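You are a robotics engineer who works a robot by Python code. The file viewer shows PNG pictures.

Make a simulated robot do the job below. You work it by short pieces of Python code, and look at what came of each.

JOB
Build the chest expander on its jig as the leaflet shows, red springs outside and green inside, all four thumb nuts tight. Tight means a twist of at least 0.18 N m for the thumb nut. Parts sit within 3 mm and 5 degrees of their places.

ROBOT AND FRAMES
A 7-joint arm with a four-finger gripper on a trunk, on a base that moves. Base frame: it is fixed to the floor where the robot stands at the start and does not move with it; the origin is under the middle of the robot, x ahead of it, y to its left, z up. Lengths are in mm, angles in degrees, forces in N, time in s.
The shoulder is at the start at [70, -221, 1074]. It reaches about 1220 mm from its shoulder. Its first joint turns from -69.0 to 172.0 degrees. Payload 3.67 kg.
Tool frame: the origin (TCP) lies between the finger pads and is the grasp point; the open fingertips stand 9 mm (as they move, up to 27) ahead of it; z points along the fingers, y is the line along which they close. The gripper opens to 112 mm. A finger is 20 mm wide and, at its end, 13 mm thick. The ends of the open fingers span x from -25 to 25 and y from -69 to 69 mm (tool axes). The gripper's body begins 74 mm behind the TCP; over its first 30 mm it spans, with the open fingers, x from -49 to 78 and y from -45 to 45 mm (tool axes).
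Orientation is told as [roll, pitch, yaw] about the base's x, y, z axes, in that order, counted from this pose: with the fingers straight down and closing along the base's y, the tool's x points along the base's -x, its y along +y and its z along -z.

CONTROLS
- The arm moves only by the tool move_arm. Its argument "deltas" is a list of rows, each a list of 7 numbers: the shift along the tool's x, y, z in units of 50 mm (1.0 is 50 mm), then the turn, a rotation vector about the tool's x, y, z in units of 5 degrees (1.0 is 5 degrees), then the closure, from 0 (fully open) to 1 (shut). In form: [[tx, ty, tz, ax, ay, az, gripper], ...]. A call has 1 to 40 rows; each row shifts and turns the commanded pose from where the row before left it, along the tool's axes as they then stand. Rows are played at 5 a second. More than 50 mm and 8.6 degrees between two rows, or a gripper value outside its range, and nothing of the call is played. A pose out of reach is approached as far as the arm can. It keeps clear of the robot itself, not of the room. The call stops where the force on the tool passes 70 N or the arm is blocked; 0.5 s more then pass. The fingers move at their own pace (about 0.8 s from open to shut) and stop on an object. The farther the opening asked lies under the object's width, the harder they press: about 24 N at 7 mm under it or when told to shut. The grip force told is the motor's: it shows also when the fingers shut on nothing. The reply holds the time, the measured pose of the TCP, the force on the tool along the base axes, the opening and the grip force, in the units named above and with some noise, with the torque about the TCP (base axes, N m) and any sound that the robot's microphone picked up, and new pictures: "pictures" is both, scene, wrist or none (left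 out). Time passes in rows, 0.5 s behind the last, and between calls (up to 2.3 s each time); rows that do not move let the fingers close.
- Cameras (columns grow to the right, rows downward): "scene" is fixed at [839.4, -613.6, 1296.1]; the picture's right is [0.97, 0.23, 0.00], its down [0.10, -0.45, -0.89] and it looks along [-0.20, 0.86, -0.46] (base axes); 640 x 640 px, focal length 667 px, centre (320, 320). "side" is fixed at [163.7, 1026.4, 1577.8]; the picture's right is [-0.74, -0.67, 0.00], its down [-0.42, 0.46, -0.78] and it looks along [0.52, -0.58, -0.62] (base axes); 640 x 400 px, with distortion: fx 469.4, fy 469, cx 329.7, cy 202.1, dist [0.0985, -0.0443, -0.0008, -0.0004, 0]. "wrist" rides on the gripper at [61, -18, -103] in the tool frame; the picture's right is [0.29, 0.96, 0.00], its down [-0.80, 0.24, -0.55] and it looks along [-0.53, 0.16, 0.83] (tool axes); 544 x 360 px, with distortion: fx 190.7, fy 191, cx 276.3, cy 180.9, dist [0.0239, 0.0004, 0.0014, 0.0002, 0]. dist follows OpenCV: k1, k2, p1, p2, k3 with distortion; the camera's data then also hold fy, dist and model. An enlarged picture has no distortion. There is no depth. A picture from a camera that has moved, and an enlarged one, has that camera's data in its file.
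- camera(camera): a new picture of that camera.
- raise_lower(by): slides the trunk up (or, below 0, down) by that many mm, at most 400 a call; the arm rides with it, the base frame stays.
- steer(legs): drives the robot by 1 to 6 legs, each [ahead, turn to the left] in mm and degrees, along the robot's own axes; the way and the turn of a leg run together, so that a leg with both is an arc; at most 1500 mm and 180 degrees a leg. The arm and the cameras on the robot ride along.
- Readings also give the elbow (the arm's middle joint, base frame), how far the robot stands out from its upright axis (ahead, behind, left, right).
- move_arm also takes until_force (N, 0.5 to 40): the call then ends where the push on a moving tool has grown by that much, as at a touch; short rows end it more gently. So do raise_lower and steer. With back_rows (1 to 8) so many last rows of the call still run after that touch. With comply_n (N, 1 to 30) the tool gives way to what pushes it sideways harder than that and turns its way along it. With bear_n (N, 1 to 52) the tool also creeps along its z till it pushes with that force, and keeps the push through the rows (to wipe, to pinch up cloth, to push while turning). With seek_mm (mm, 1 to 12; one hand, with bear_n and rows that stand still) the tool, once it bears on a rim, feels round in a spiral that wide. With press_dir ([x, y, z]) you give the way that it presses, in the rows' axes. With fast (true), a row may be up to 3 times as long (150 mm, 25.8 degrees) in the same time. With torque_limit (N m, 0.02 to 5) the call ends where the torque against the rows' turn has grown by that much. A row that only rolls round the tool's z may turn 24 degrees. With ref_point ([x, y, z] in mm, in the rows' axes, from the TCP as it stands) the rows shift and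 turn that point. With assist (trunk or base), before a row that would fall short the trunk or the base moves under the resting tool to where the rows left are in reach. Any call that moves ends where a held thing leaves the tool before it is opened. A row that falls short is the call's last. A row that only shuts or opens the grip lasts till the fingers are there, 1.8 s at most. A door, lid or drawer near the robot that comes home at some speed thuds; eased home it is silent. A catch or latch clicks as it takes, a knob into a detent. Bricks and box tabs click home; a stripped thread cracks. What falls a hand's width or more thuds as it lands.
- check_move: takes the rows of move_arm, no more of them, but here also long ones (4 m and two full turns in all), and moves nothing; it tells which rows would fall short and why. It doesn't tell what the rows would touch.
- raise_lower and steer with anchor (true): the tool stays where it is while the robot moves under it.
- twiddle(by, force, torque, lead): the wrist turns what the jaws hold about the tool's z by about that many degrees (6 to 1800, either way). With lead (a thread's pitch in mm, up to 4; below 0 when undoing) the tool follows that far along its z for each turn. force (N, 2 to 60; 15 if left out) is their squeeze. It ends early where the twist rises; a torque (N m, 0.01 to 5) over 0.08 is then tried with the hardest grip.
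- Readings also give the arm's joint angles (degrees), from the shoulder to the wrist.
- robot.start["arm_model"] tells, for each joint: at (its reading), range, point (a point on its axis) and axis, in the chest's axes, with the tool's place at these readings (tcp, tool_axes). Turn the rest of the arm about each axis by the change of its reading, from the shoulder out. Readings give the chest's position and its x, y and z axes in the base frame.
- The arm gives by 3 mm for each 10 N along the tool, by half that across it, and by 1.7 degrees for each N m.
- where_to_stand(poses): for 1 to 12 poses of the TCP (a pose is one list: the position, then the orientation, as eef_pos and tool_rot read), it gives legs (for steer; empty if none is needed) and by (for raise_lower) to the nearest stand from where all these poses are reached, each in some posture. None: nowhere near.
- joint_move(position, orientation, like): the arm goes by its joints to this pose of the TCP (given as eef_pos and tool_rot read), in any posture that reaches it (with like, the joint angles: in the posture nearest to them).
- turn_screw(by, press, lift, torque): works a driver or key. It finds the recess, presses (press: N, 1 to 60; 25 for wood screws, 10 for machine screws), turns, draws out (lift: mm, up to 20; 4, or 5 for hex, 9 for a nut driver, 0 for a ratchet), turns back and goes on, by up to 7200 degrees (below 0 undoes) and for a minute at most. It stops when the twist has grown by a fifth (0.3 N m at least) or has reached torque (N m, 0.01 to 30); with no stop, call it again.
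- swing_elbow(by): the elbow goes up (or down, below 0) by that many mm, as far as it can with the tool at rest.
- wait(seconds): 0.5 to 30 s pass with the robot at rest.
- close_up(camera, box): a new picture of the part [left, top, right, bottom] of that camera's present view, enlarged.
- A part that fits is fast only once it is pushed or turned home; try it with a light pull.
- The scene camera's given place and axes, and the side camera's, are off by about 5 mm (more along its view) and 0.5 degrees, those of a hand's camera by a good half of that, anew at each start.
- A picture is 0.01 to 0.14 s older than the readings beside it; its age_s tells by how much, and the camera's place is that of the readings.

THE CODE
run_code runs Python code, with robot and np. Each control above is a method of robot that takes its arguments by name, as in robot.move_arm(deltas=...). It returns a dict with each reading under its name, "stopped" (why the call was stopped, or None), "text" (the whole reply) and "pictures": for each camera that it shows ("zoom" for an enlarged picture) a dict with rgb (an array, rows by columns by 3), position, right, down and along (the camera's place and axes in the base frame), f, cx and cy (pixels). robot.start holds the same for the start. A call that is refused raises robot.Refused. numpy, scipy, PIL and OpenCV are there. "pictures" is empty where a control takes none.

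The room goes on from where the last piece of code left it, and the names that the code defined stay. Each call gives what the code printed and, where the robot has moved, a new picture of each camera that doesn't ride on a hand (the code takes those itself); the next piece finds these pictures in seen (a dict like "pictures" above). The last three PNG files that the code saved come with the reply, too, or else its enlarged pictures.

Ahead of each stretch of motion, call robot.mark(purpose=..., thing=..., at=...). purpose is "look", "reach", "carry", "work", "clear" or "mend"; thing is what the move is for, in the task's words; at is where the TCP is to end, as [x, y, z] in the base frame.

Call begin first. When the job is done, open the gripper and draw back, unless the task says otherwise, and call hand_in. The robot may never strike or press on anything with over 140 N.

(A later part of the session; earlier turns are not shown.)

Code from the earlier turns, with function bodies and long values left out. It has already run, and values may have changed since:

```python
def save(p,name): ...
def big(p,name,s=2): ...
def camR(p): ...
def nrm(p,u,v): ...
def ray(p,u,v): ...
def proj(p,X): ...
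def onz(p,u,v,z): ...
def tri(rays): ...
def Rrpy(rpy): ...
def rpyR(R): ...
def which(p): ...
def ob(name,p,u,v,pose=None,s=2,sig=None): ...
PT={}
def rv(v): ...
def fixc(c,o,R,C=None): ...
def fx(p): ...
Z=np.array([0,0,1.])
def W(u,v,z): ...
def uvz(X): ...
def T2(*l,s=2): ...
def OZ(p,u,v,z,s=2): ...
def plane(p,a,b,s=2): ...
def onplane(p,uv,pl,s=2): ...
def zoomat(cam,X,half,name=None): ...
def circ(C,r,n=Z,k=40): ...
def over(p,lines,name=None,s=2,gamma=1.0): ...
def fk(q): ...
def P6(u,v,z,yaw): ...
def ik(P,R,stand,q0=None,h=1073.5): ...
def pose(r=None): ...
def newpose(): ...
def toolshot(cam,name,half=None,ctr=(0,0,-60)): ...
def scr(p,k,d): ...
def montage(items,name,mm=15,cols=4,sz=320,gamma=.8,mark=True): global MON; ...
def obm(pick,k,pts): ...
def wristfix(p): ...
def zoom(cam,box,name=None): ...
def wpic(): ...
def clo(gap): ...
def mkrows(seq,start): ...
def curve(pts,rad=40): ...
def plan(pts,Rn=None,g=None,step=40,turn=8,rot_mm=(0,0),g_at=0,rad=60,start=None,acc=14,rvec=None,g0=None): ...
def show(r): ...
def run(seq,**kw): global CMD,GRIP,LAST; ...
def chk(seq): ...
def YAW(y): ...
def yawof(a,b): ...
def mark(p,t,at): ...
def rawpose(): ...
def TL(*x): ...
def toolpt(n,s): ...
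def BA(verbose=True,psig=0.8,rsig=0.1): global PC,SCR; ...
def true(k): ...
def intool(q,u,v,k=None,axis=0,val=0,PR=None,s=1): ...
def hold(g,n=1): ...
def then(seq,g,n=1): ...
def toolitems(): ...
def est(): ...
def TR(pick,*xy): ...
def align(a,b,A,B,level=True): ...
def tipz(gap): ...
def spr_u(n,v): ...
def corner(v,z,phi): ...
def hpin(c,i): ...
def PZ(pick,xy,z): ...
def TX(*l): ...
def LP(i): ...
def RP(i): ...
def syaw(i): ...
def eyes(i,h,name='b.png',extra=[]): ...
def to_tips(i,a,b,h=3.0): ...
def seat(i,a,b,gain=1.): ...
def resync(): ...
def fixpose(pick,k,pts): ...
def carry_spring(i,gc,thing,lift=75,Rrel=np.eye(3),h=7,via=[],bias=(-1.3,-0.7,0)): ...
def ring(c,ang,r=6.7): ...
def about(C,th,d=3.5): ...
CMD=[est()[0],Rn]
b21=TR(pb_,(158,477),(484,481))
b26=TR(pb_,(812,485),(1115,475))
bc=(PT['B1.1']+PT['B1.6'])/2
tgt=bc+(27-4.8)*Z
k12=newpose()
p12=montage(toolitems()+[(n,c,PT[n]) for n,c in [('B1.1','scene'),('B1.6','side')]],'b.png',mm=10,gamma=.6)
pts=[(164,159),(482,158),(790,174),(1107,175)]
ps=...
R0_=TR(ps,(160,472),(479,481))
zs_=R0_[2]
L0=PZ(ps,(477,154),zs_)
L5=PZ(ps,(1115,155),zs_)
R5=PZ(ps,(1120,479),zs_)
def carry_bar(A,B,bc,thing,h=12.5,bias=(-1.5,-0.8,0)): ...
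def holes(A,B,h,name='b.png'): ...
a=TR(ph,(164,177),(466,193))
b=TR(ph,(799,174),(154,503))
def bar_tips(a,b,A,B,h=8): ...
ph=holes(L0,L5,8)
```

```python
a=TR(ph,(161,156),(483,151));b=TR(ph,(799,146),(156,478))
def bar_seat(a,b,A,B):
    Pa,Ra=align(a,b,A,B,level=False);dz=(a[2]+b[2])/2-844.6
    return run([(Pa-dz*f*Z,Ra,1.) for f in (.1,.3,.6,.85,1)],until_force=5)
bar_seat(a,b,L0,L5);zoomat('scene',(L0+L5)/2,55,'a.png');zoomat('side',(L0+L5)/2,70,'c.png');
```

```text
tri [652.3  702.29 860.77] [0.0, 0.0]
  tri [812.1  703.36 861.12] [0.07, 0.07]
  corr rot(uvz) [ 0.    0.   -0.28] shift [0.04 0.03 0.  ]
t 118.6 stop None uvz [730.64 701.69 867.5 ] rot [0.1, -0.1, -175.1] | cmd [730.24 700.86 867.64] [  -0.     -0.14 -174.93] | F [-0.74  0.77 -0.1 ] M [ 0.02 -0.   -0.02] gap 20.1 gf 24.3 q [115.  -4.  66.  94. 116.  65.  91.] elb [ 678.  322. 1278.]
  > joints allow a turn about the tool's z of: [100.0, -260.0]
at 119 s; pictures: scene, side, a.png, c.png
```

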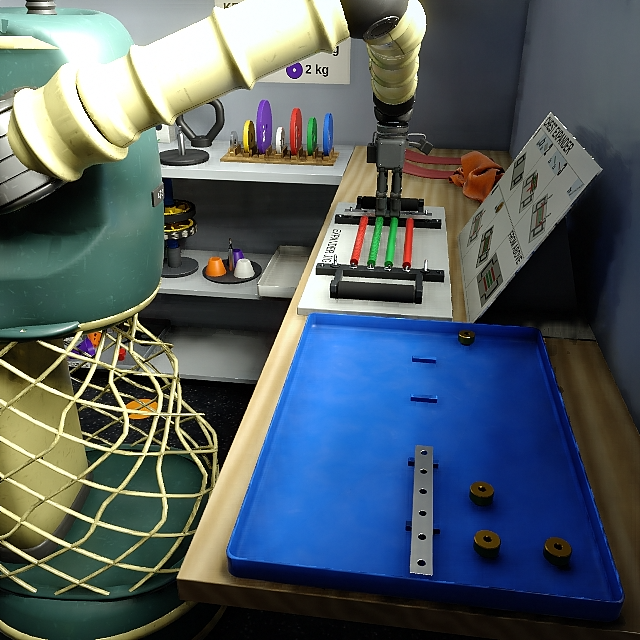

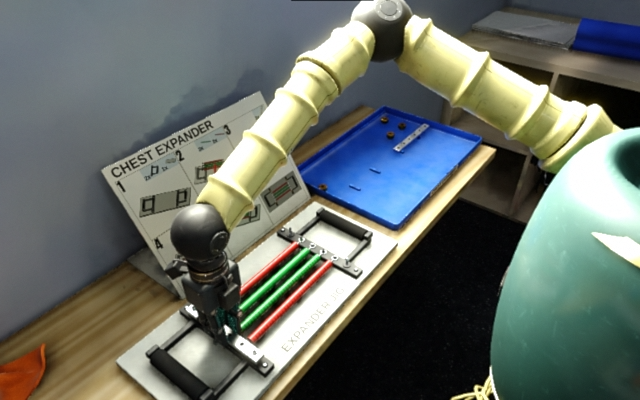

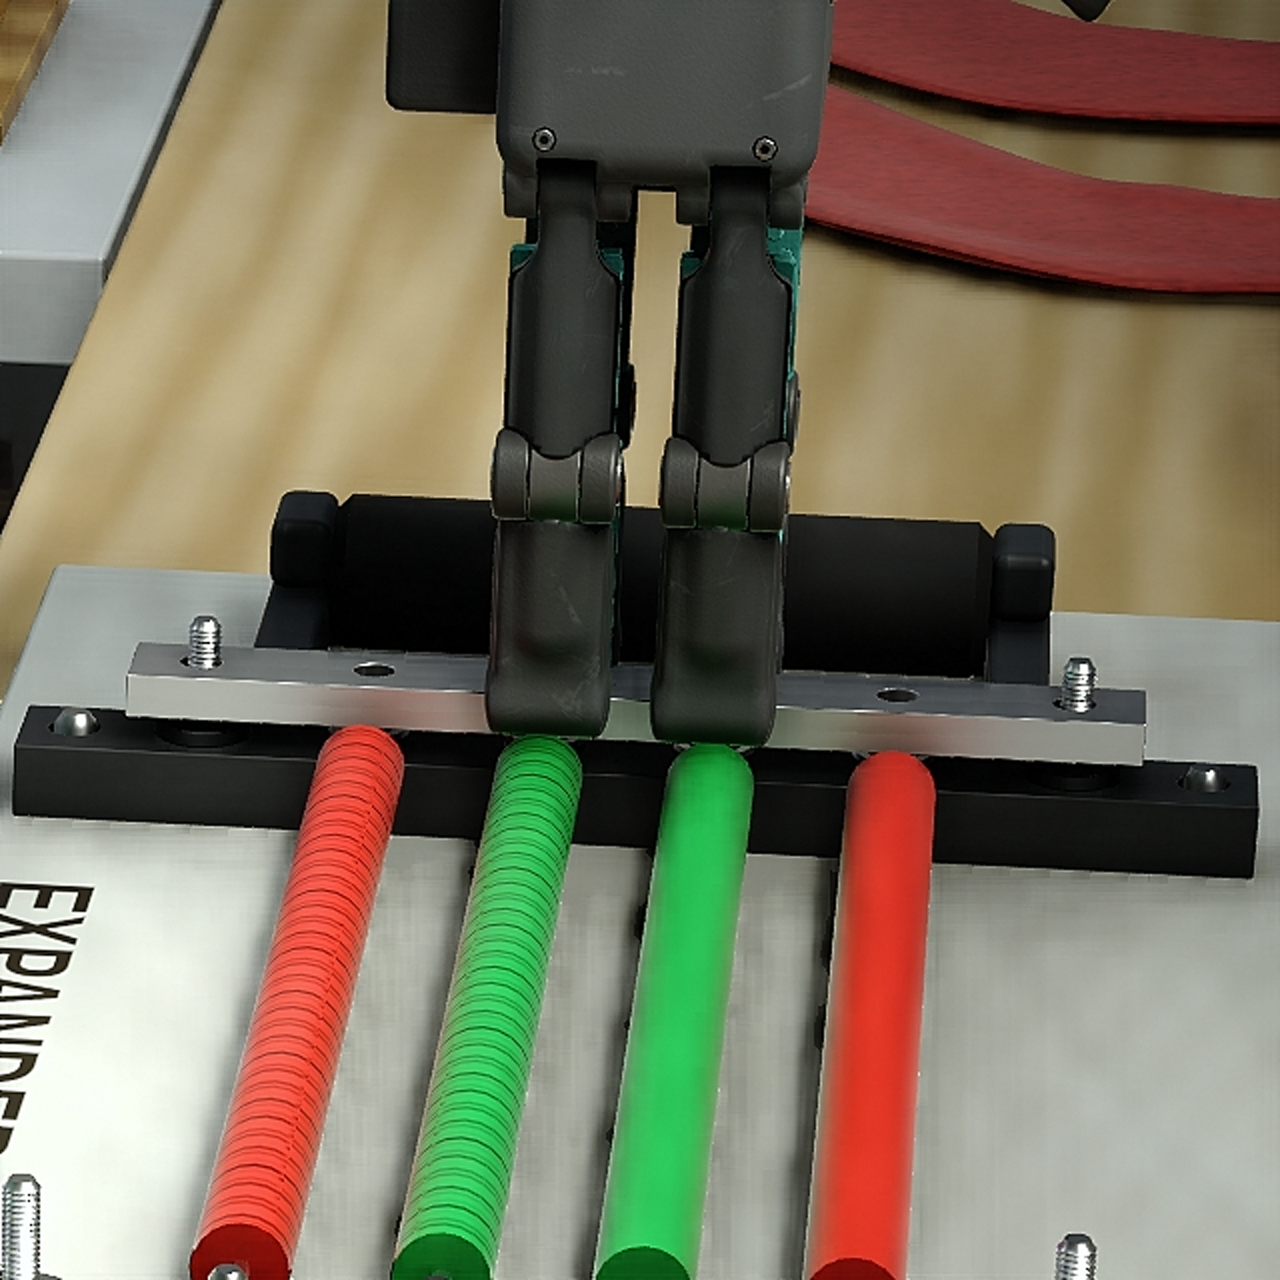

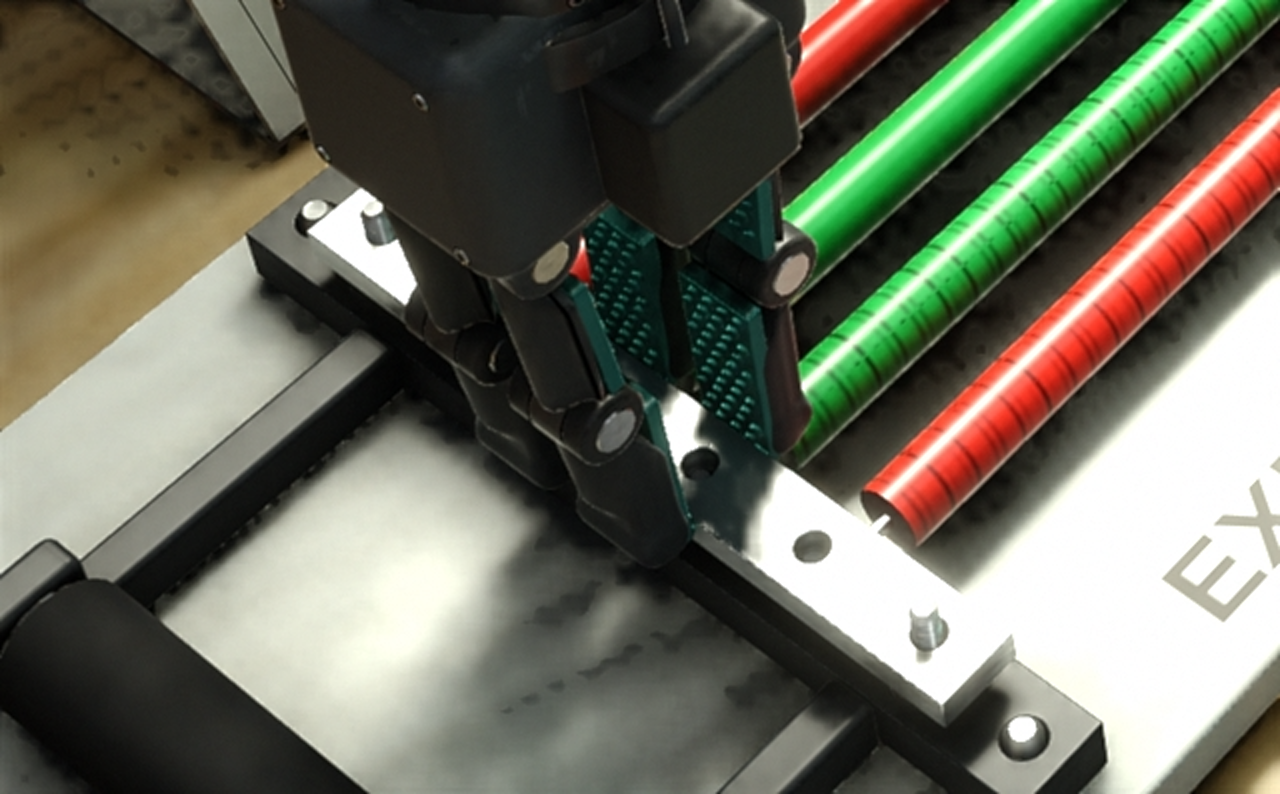

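```python
P=resync()
mark('clear','first bar',P+50*Z)
run(hold(clo(24)))
zoomat('scene',(L0+L5)/2,55,'a.png')
bc=(b21+b26)/2;yb=np.degrees(np.arctan2(*(b26-b21)[1::-1]))-180
tgt=bc+(27-4.8)*Z
mark('reach','second bar',tgt)
seq=plan([P+55*Z,tgt+80*Z,tgt+14*Z],YAW(yb),clo(32),rot_mm=(50,30),rad=40,acc=10,g_at=25);run(seq)
k13=newpose();p13=montage(toolitems()+[('B2.1','scene',b21),('B2.6','side',b26)],'b.png',mm=10,gamma=.6);zoomat('side',(L0+L5)/2,70,'c.png');
```

```text
t 119.6 stop None uvz [730.74 701.68 867.6 ] rot [0.1, 0.0, -175.1] | cmd [730.78 701.2  867.39] [   0.03   -0.12 -174.98] | F [-0.72 -0.24  4.3 ] M [-0.05  0.01  0.04] gap 23.8 gf 0.0 q [115.  -4.  66.  94. 116.  65.  91.] elb [ 678.  322. 1278.]
  > mean force: [-0.49, 0.12, 0.99]
  > joints allow a turn about the tool's z of: [100.0, -260.0]
t 126.0 stop None uvz [ 813.43 -147.66  853.8 ] rot [-0.1, 0.1, -86.0] | cmd [ 813.92 -148.81  854.62] [  0.     0.   -85.59] | F [ 0.69 -0.16  0.2 ] M [ 0.02  0.02 -0.01] gap 31.5 gf 0.0 q [125.  81.  51. 107.  94.  85. -61.] elb [ 406. -309. 1112.]
  > joints allow a turn about the tool's z of: [230.0, -110.0]
at 126 s; pictures: scene, side, a.png, b.png, c.png
```

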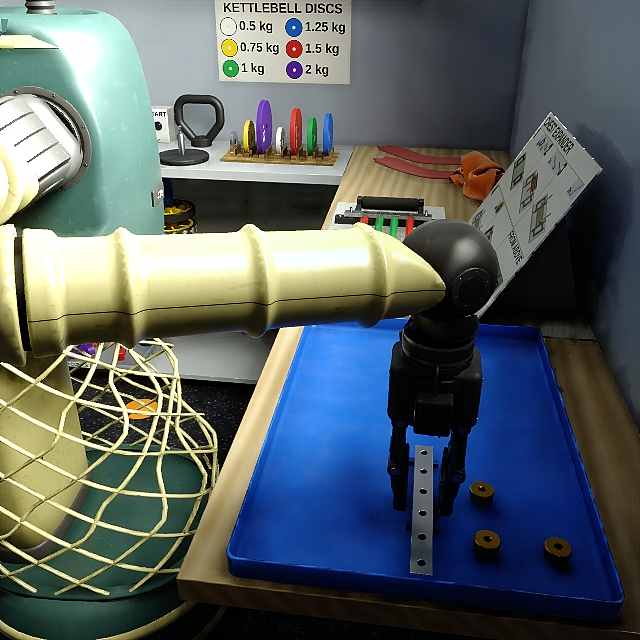

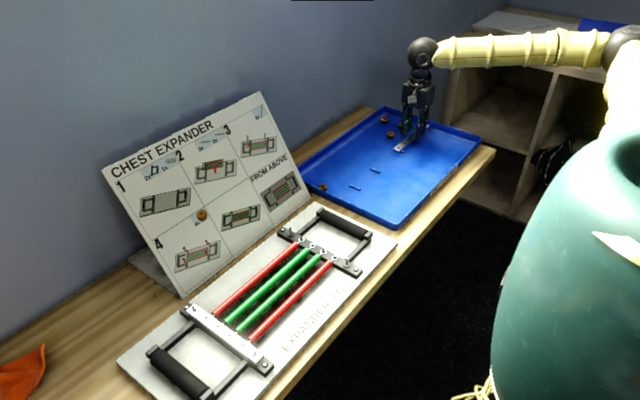

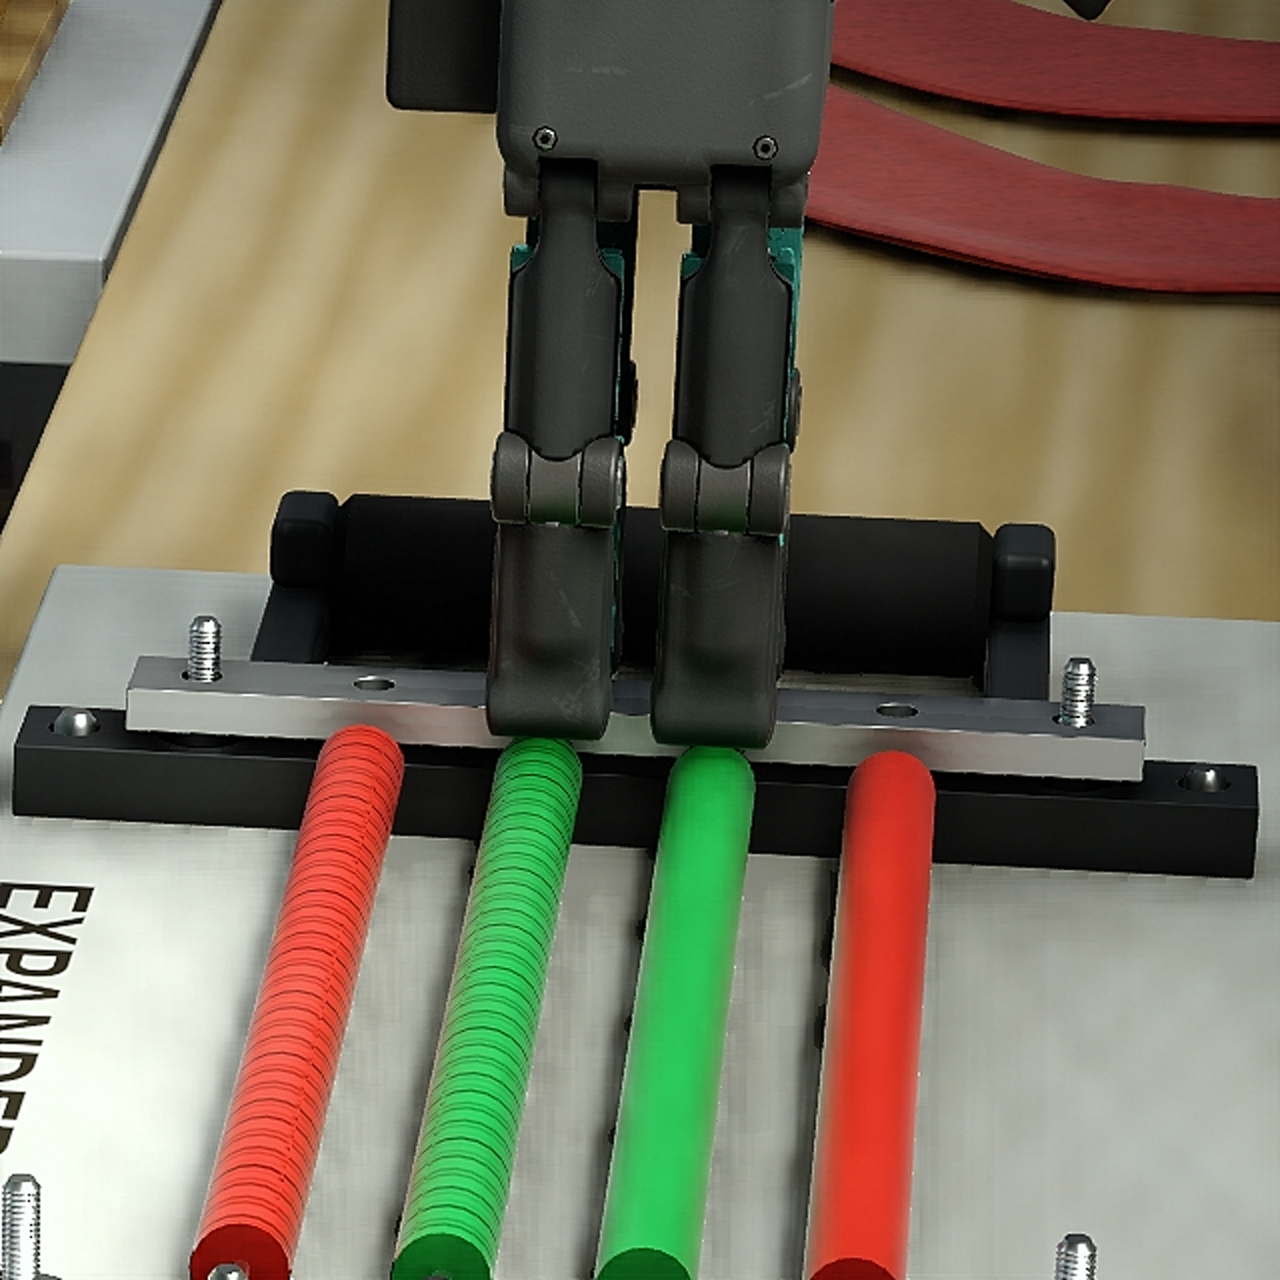

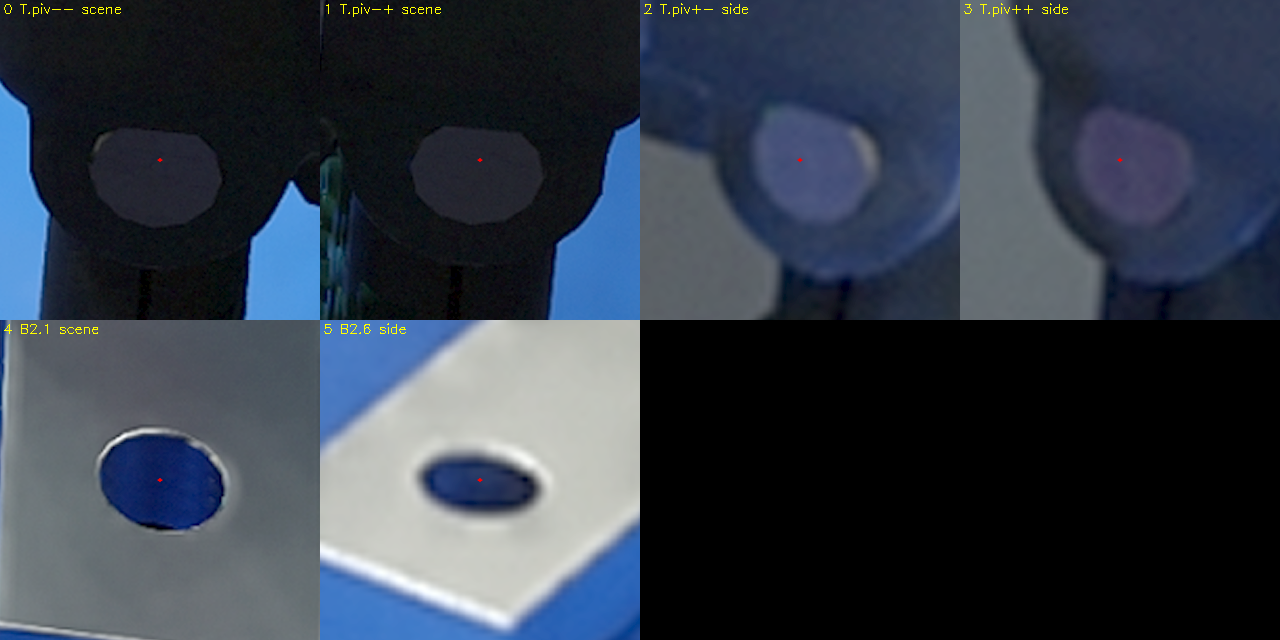

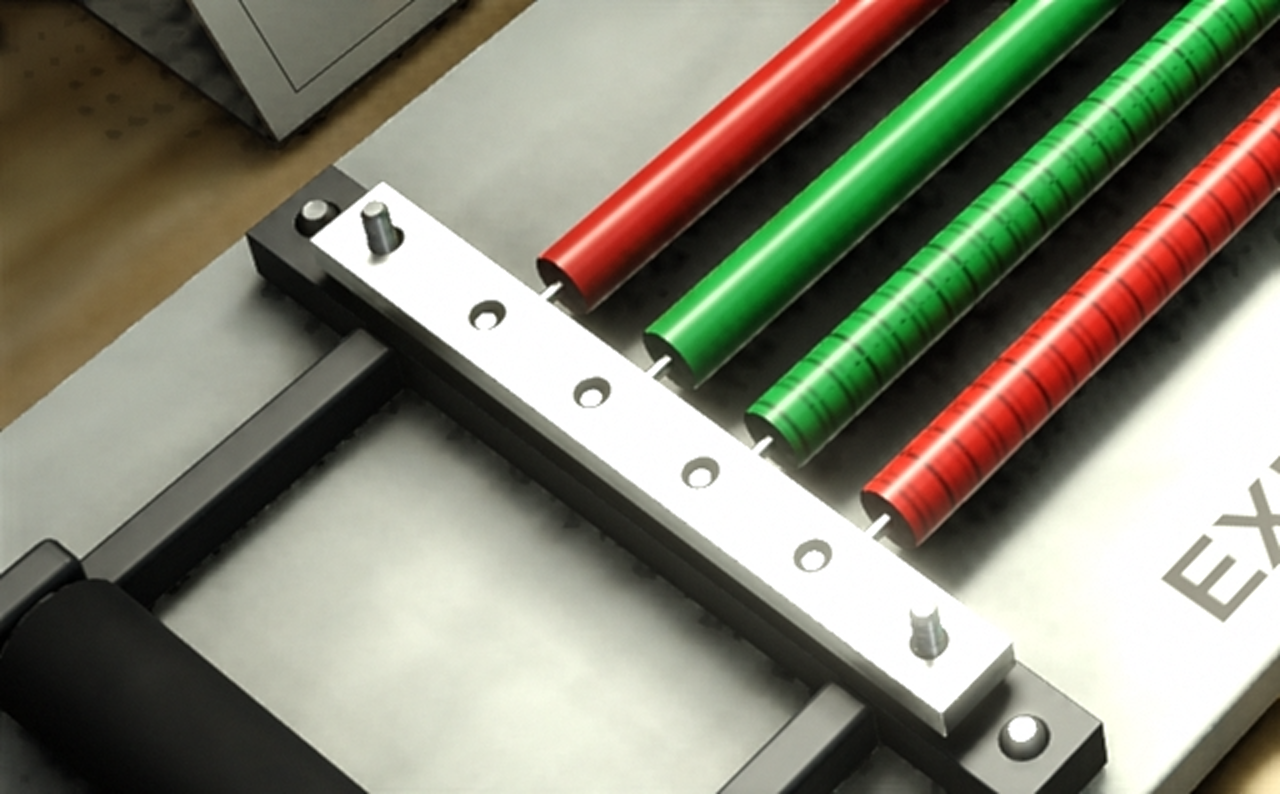

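```python
CMD[0]=fixpose(p13,k13,[(156,174),(477,172),(812,162),(1133,164)])
r=run(then(plan([tgt],step=8,acc=5),1.0))
assert 18.5<r['finger_gap']<21
carry_bar(R0_,R5,bc,'second bar',bias=(-1.3,-1,0));ph=holes(R0_,R5,12.5)
```

```text
true TCP [ 813.09 -148.55  853.39] [0.06, 0.09, 0.01, 0.13]
t 127.4 stop None uvz [ 815.24 -148.72  840.7 ] rot [-0.1, 0.1, -86.0] | cmd [ 813.92 -148.81  840.62] [  0.     0.   -85.59] | F [-0.24 -0.48 -0.7 ] M [-0.   -0.04 -0.04] gap 20.1 gf 24.1 q [124.  81.  51. 107.  93.  84. -61.] elb [ 406. -311. 1118.]
  > joints allow a turn about the tool's z of: [230.0, -110.0]
off [-0.1  -0.53 22.38]
21 rows: every row is in reach
t 132.1 stop None uvz [732.56 421.86 887.9 ] rot [0.0, 0.2, -174.9] | cmd [731.38 422.28 887.25] [   0.      0.   -174.91] | F [-0.2   0.02 -0.7 ] M [ 0.04 -0.04  0.  ] gap 20.1 gf 24.2 q [120.  27.  61. 120. 107.  66.  87.] elb [ 675.   39. 1298.]
  > joints allow a turn about the tool's z of: [130.0, -260.0]
at 132 s; pictures: scene, side, b.png
```

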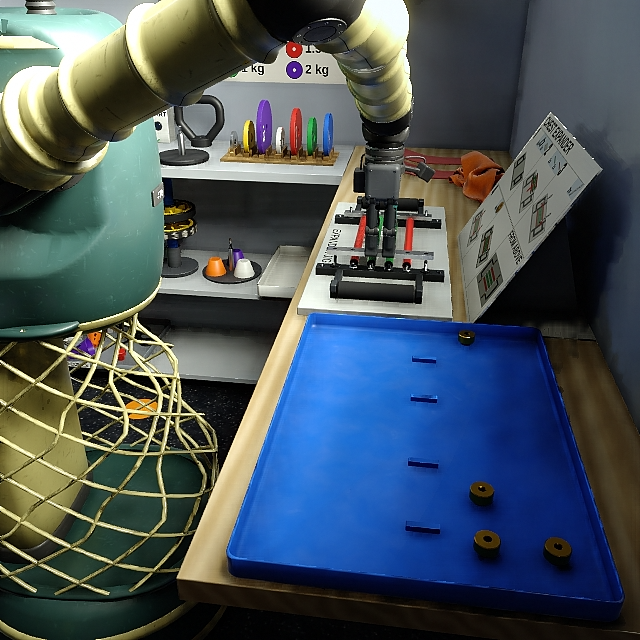

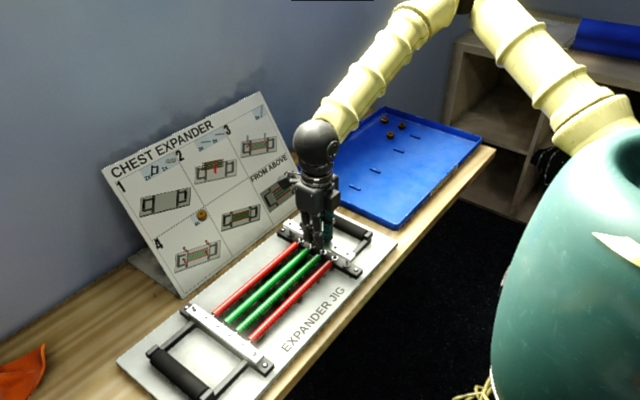

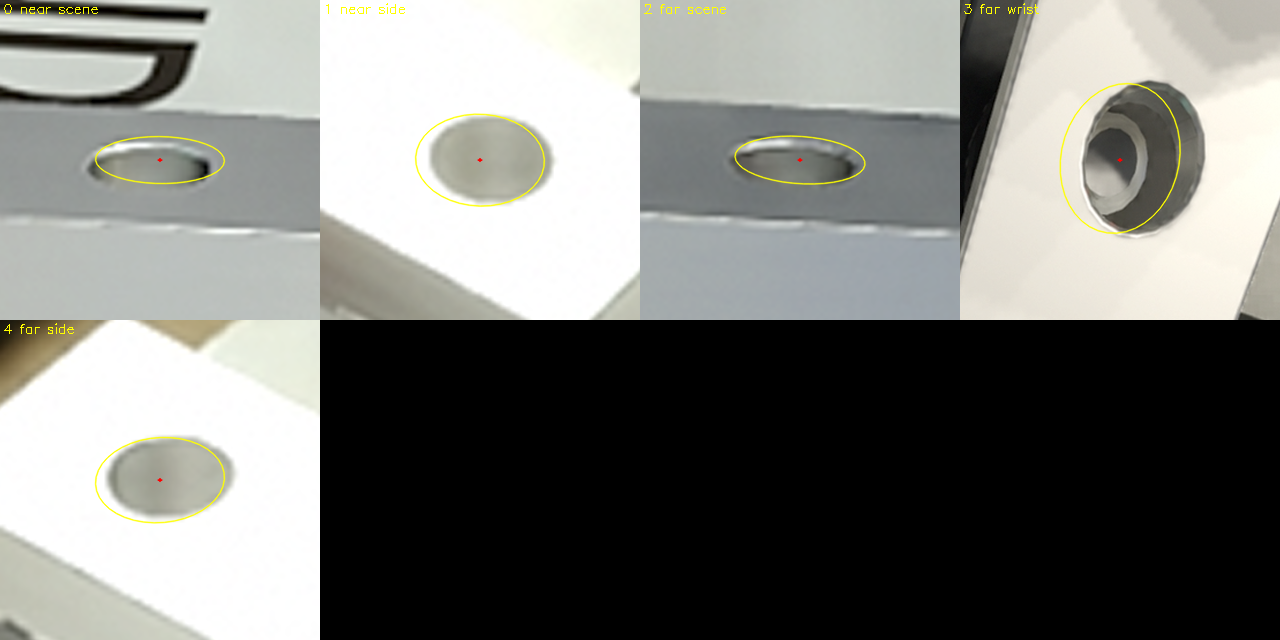

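```python
a=TR(ph,(149,165),(491,160));b=TR(ph,(793,162),(171,477))
def bar_seat(a,b,A,B):
    Pa,Ra=align(a,b,A,B,level=False);dz=(a[2]+b[2])/2-845.2
    return run([(Pa-dz*f*Z,Ra,1.) for f in (.1,.25,.45,.68,.88,1)],until_force=5)
bar_seat(a,b,R0_,R5);zoomat('scene',(R0_+R5)/2,68,'a.png');
pn=montage([(n,c,PT[n]) for n in ['N1','N2','N3','N4'] for c in ('scene','side')],'c.png',mm=22,gamma=.5)
```

```text
tri [652.08 422.63 864.74] [0.07, 0.07]
  tri [812.1  422.84 864.95] [0.01, 0.01]
  corr rot(uvz) [0.   0.   0.02] shift [0.49 0.55 0.  ]
t 133.7 stop None uvz [733.53 422.68 868.8 ] rot [0.0, 0.1, -174.9] | cmd [731.87 422.83 867.61] [   0.      0.   -174.89] | F [-1.45 -0.48  0.4 ] M [-0.02  0.02 -0.01] gap 20.1 gf 24.2 q [119.  26.  60. 120. 106.  64.  88.] elb [ 680.   47. 1288.]
  > joints allow a turn about the tool's z of: [130.0, -260.0]
at 134 s; pictures: scene, side, a.png, c.png
```

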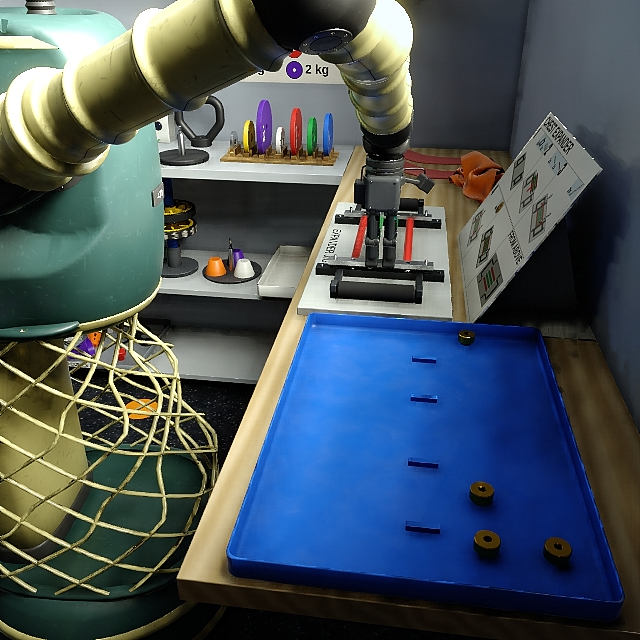

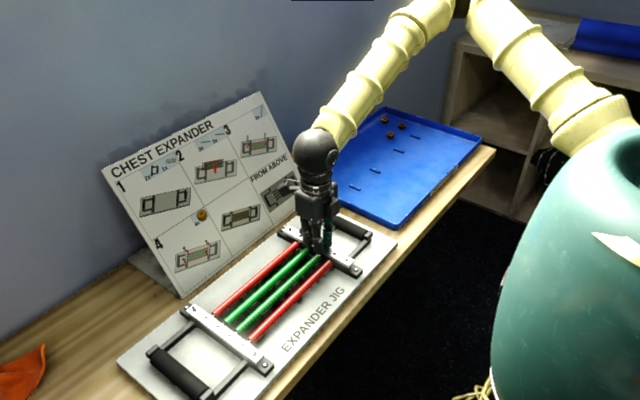

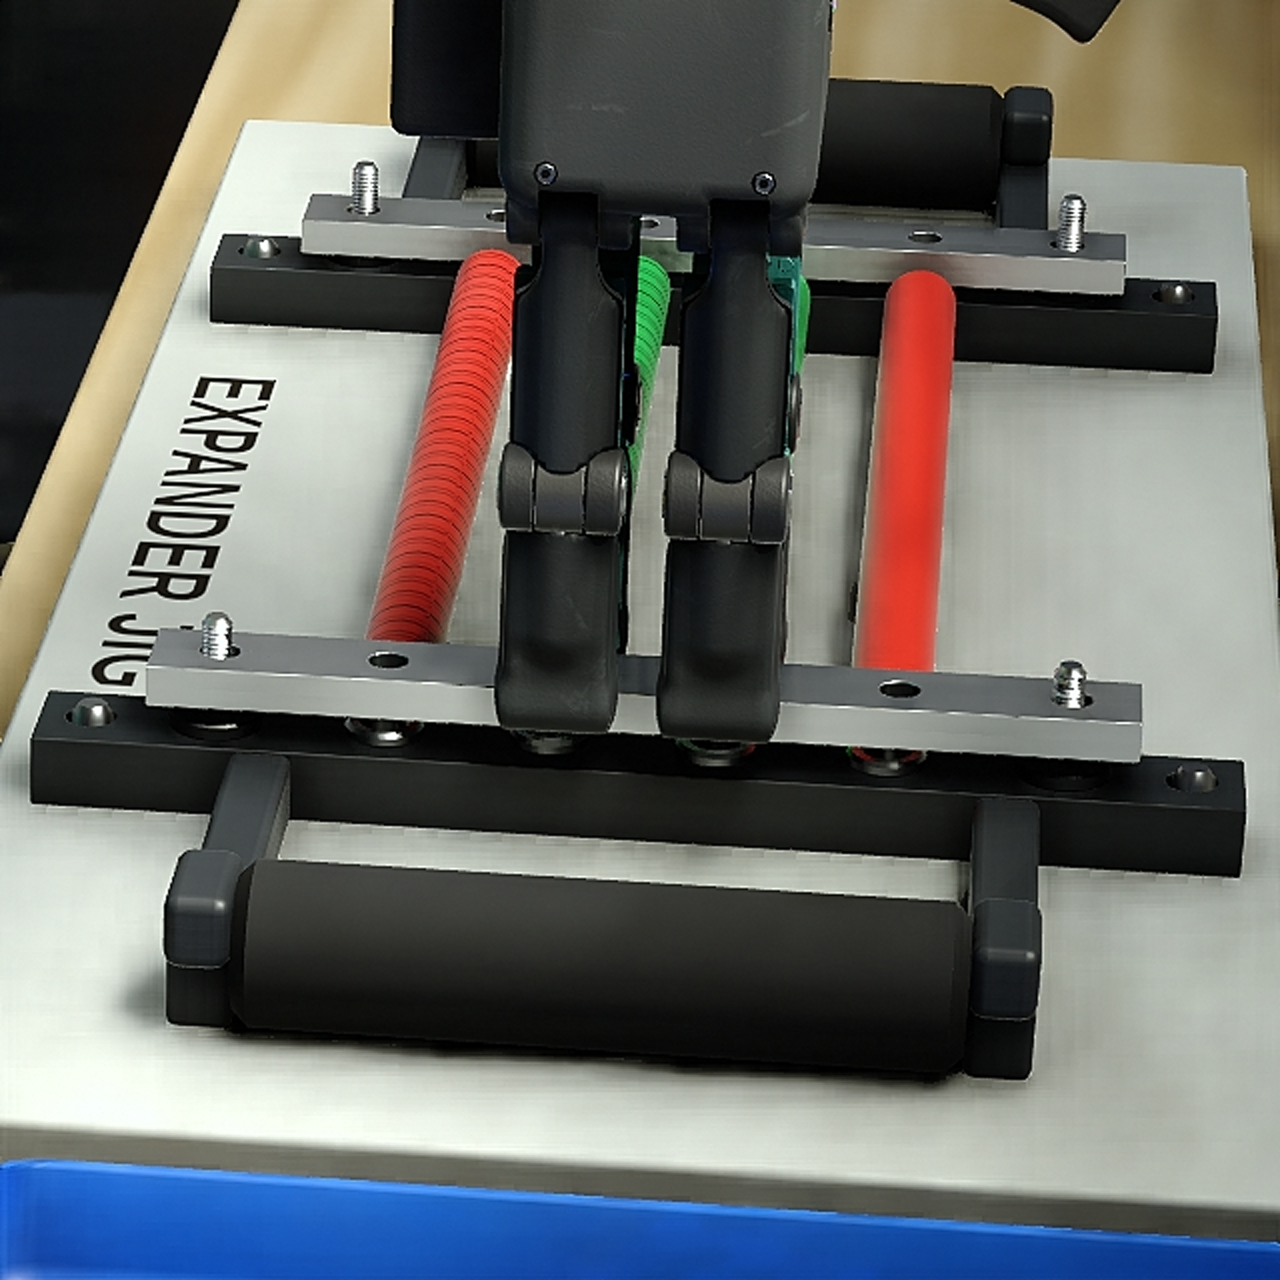

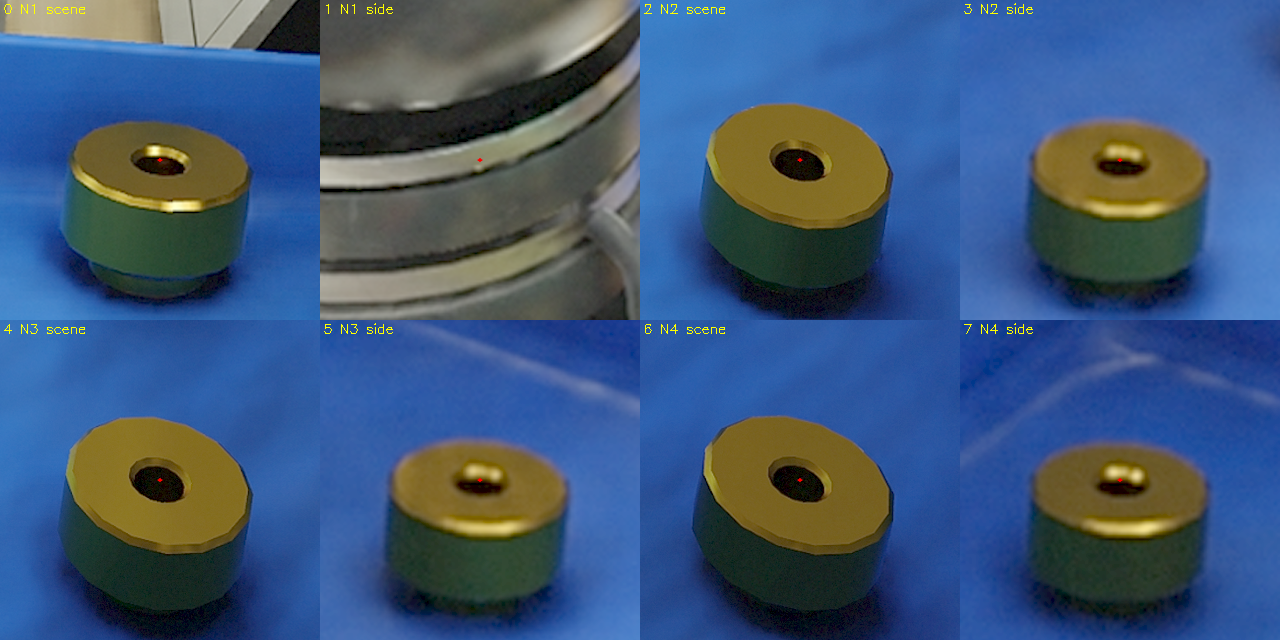

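```python
P=resync()
mark('clear','second bar',P+50*Z)
run(hold(clo(24)))
zR=zoomat('scene',(R0_+R5)/2,68,'a.png')
tgt=PT['N2']+(27-11)*Z
mark('reach','first thumb nut',tgt)
seq=plan([P+55*Z,tgt+80*Z,tgt+18*Z],YAW(-85),clo(38),rot_mm=(50,30),rad=40,acc=10,g_at=25);run(seq)
k14=newpose();p14=montage(toolitems()+[('N2','scene',PT['N2']),('N2','wrist',PT['N2'])]+[(n,'side',X) for n,X in [('R0',R0_),('R5',R5),('L0',L0),('L5',L5)]],'b.png',mm=10,gamma=.6);zoomat('side',(R0_+R5)/2,60,'c.png');
```

```text
t 134.2 stop None uvz [733.72 422.56 868.5 ] rot [0.0, 0.1, -174.9] | cmd [732.71 422.72 868.22] [  -0.01    0.03 -174.89] | F [-0.06  0.41  0.  ] M [-0.01 -0.02  0.02] gap 23.7 gf 0.0 q [119.  26.  60. 120. 106.  64.  88.] elb [ 680.   48. 1288.]
  > mean force: [0.01, -0.17, -0.45]
  > joints allow a turn about the tool's z of: [130.0, -260.0]
t 138.6 stop None uvz [ 874.04 -122.64  854.6 ] rot [0.1, -0.1, -85.2] | cmd [ 874.99 -122.23  854.63] [  0.   0. -85.] | F [ 0.88 -0.28 -0.1 ] M [-0.01  0.    0.04] gap 37.8 gf 0.2 q [119.  73.  55. 101.  96.  82. -61.] elb [ 463. -280. 1144.]
  > joints allow a turn about the tool's z of: [230.0, -110.0]
at 139 s; pictures: scene, side, a.png, b.png, c.png
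```

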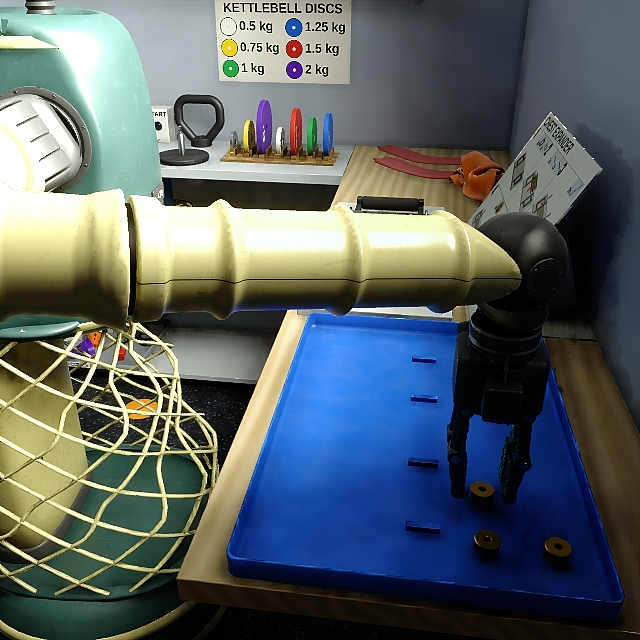

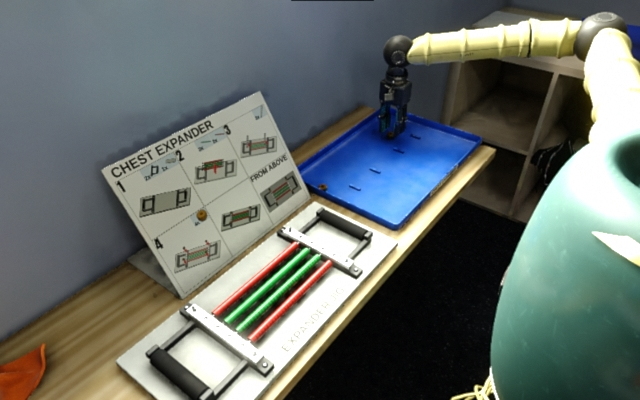

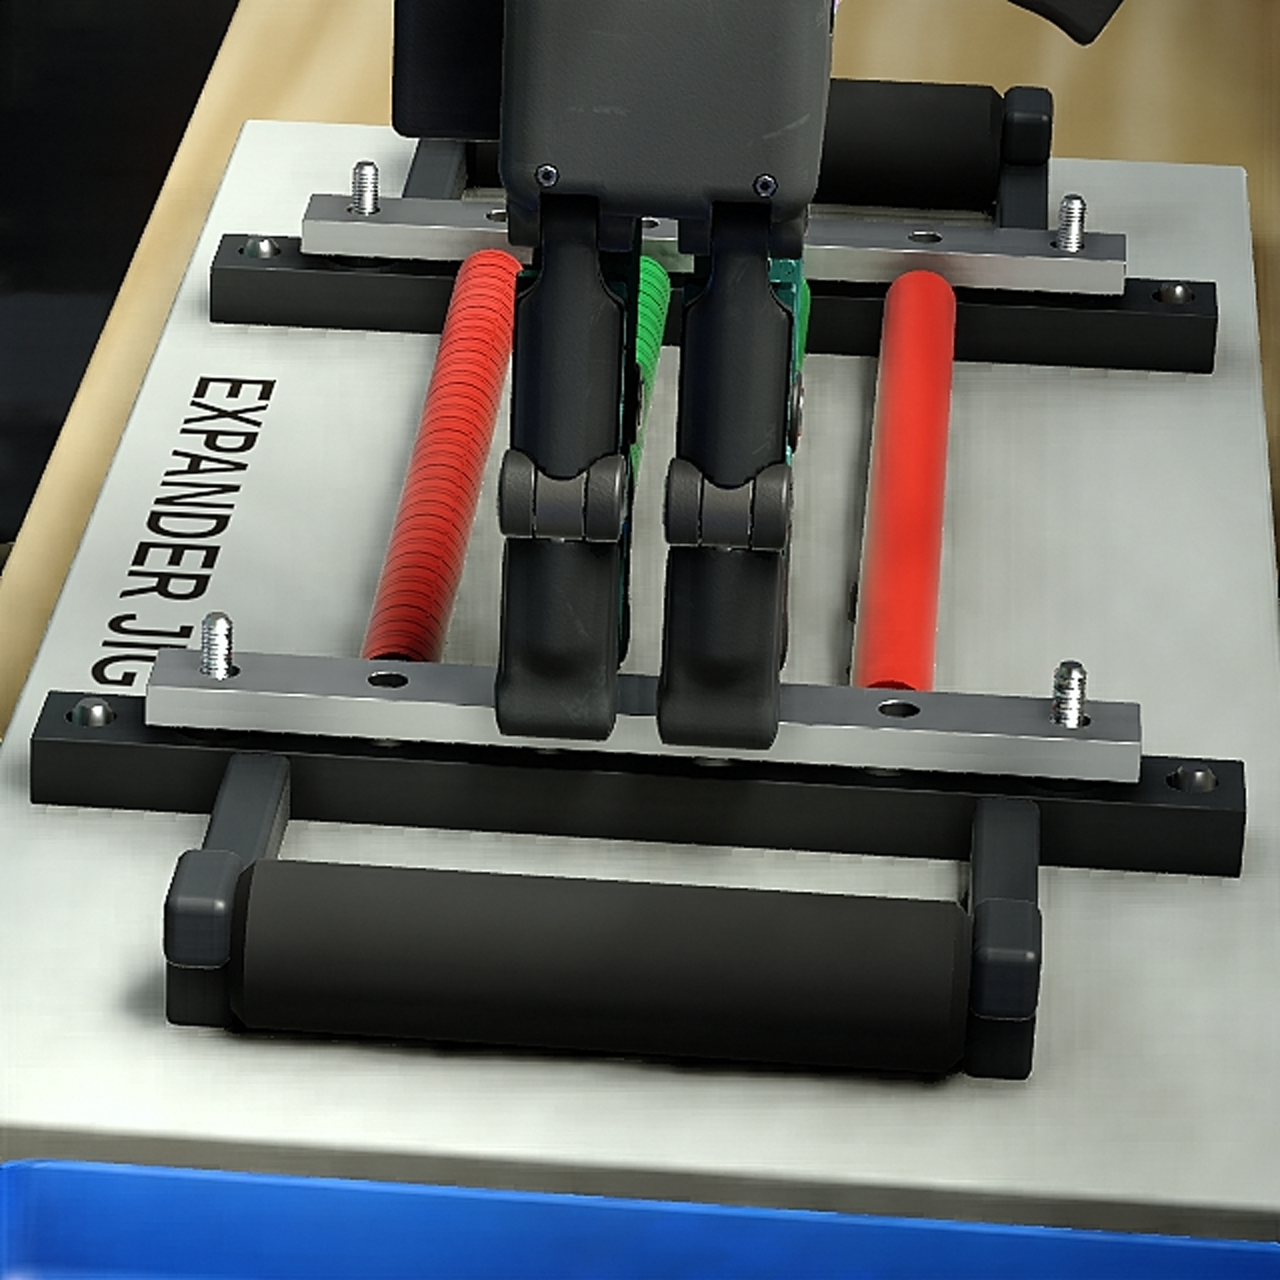

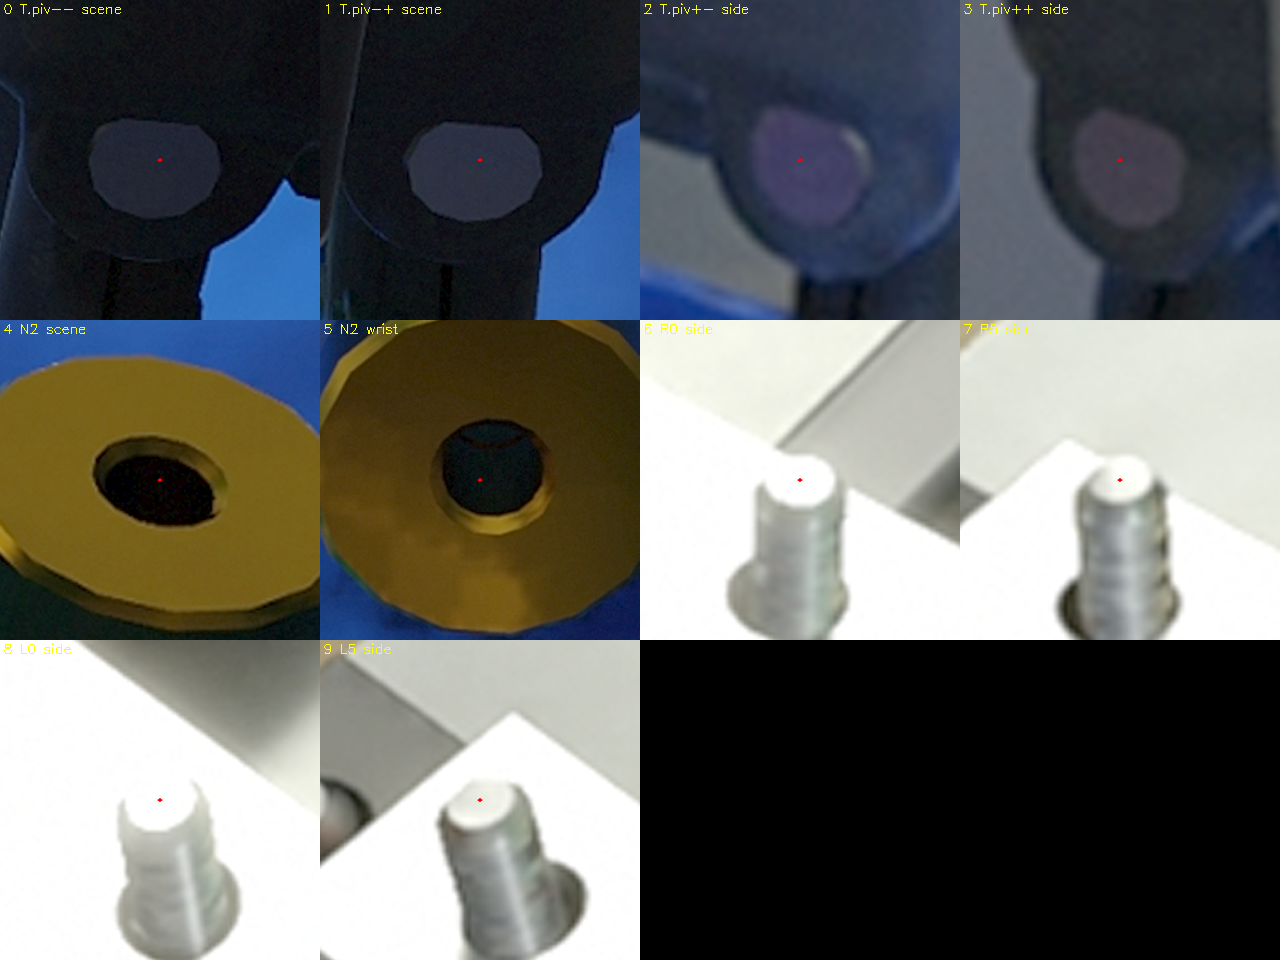

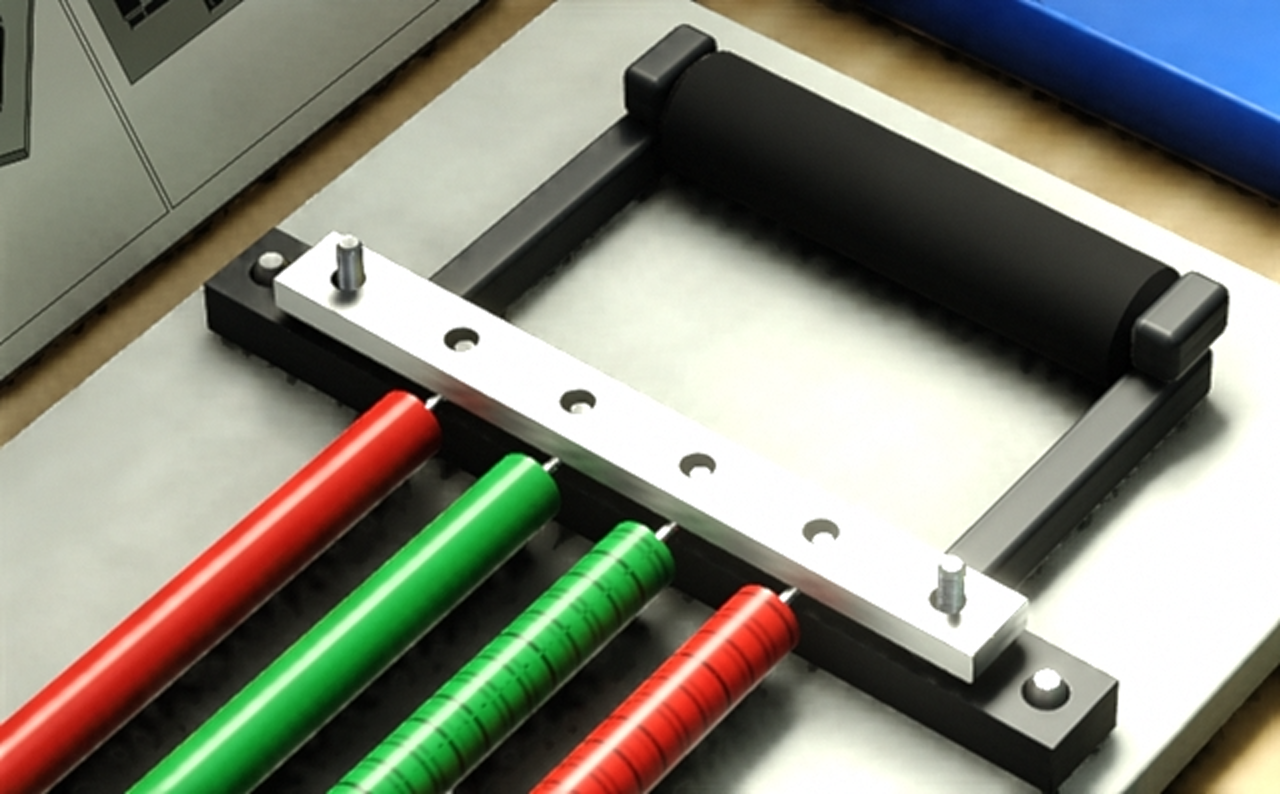

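```python
CMD[0]=fixpose(p14,k14,[(155,165),(475,168),(807,165),(1129,167)])
r=run(then(plan([tgt],step=8,acc=5),1.0))
k15=newpose();p15=montage(toolitems()+[('N2','scene',PT['N2']),('N2','wrist',TL(0,0,16))],'b.png',mm=14,gamma=.6)
```

```text
true TCP [ 873.54 -122.98  854.24] [0.11, 0.07, 0.03, 0.13]
t 140.0 stop None uvz [ 875.56 -122.48  836.4 ] rot [0.1, -0.1, -85.2] | cmd [ 874.99 -122.23  836.63] [  0.   0. -85.] | F [ 0.29 -1.23  1.9 ] M [-0.03  0.   -0.01] gap 22.8 gf 23.5 q [118.  73.  54. 100.  96.  80. -61.] elb [ 468. -277. 1142.]
  > joints allow a turn about the tool's z of: [230.0, -110.0]
at 140 s; pictures: scene, side, b.png
```

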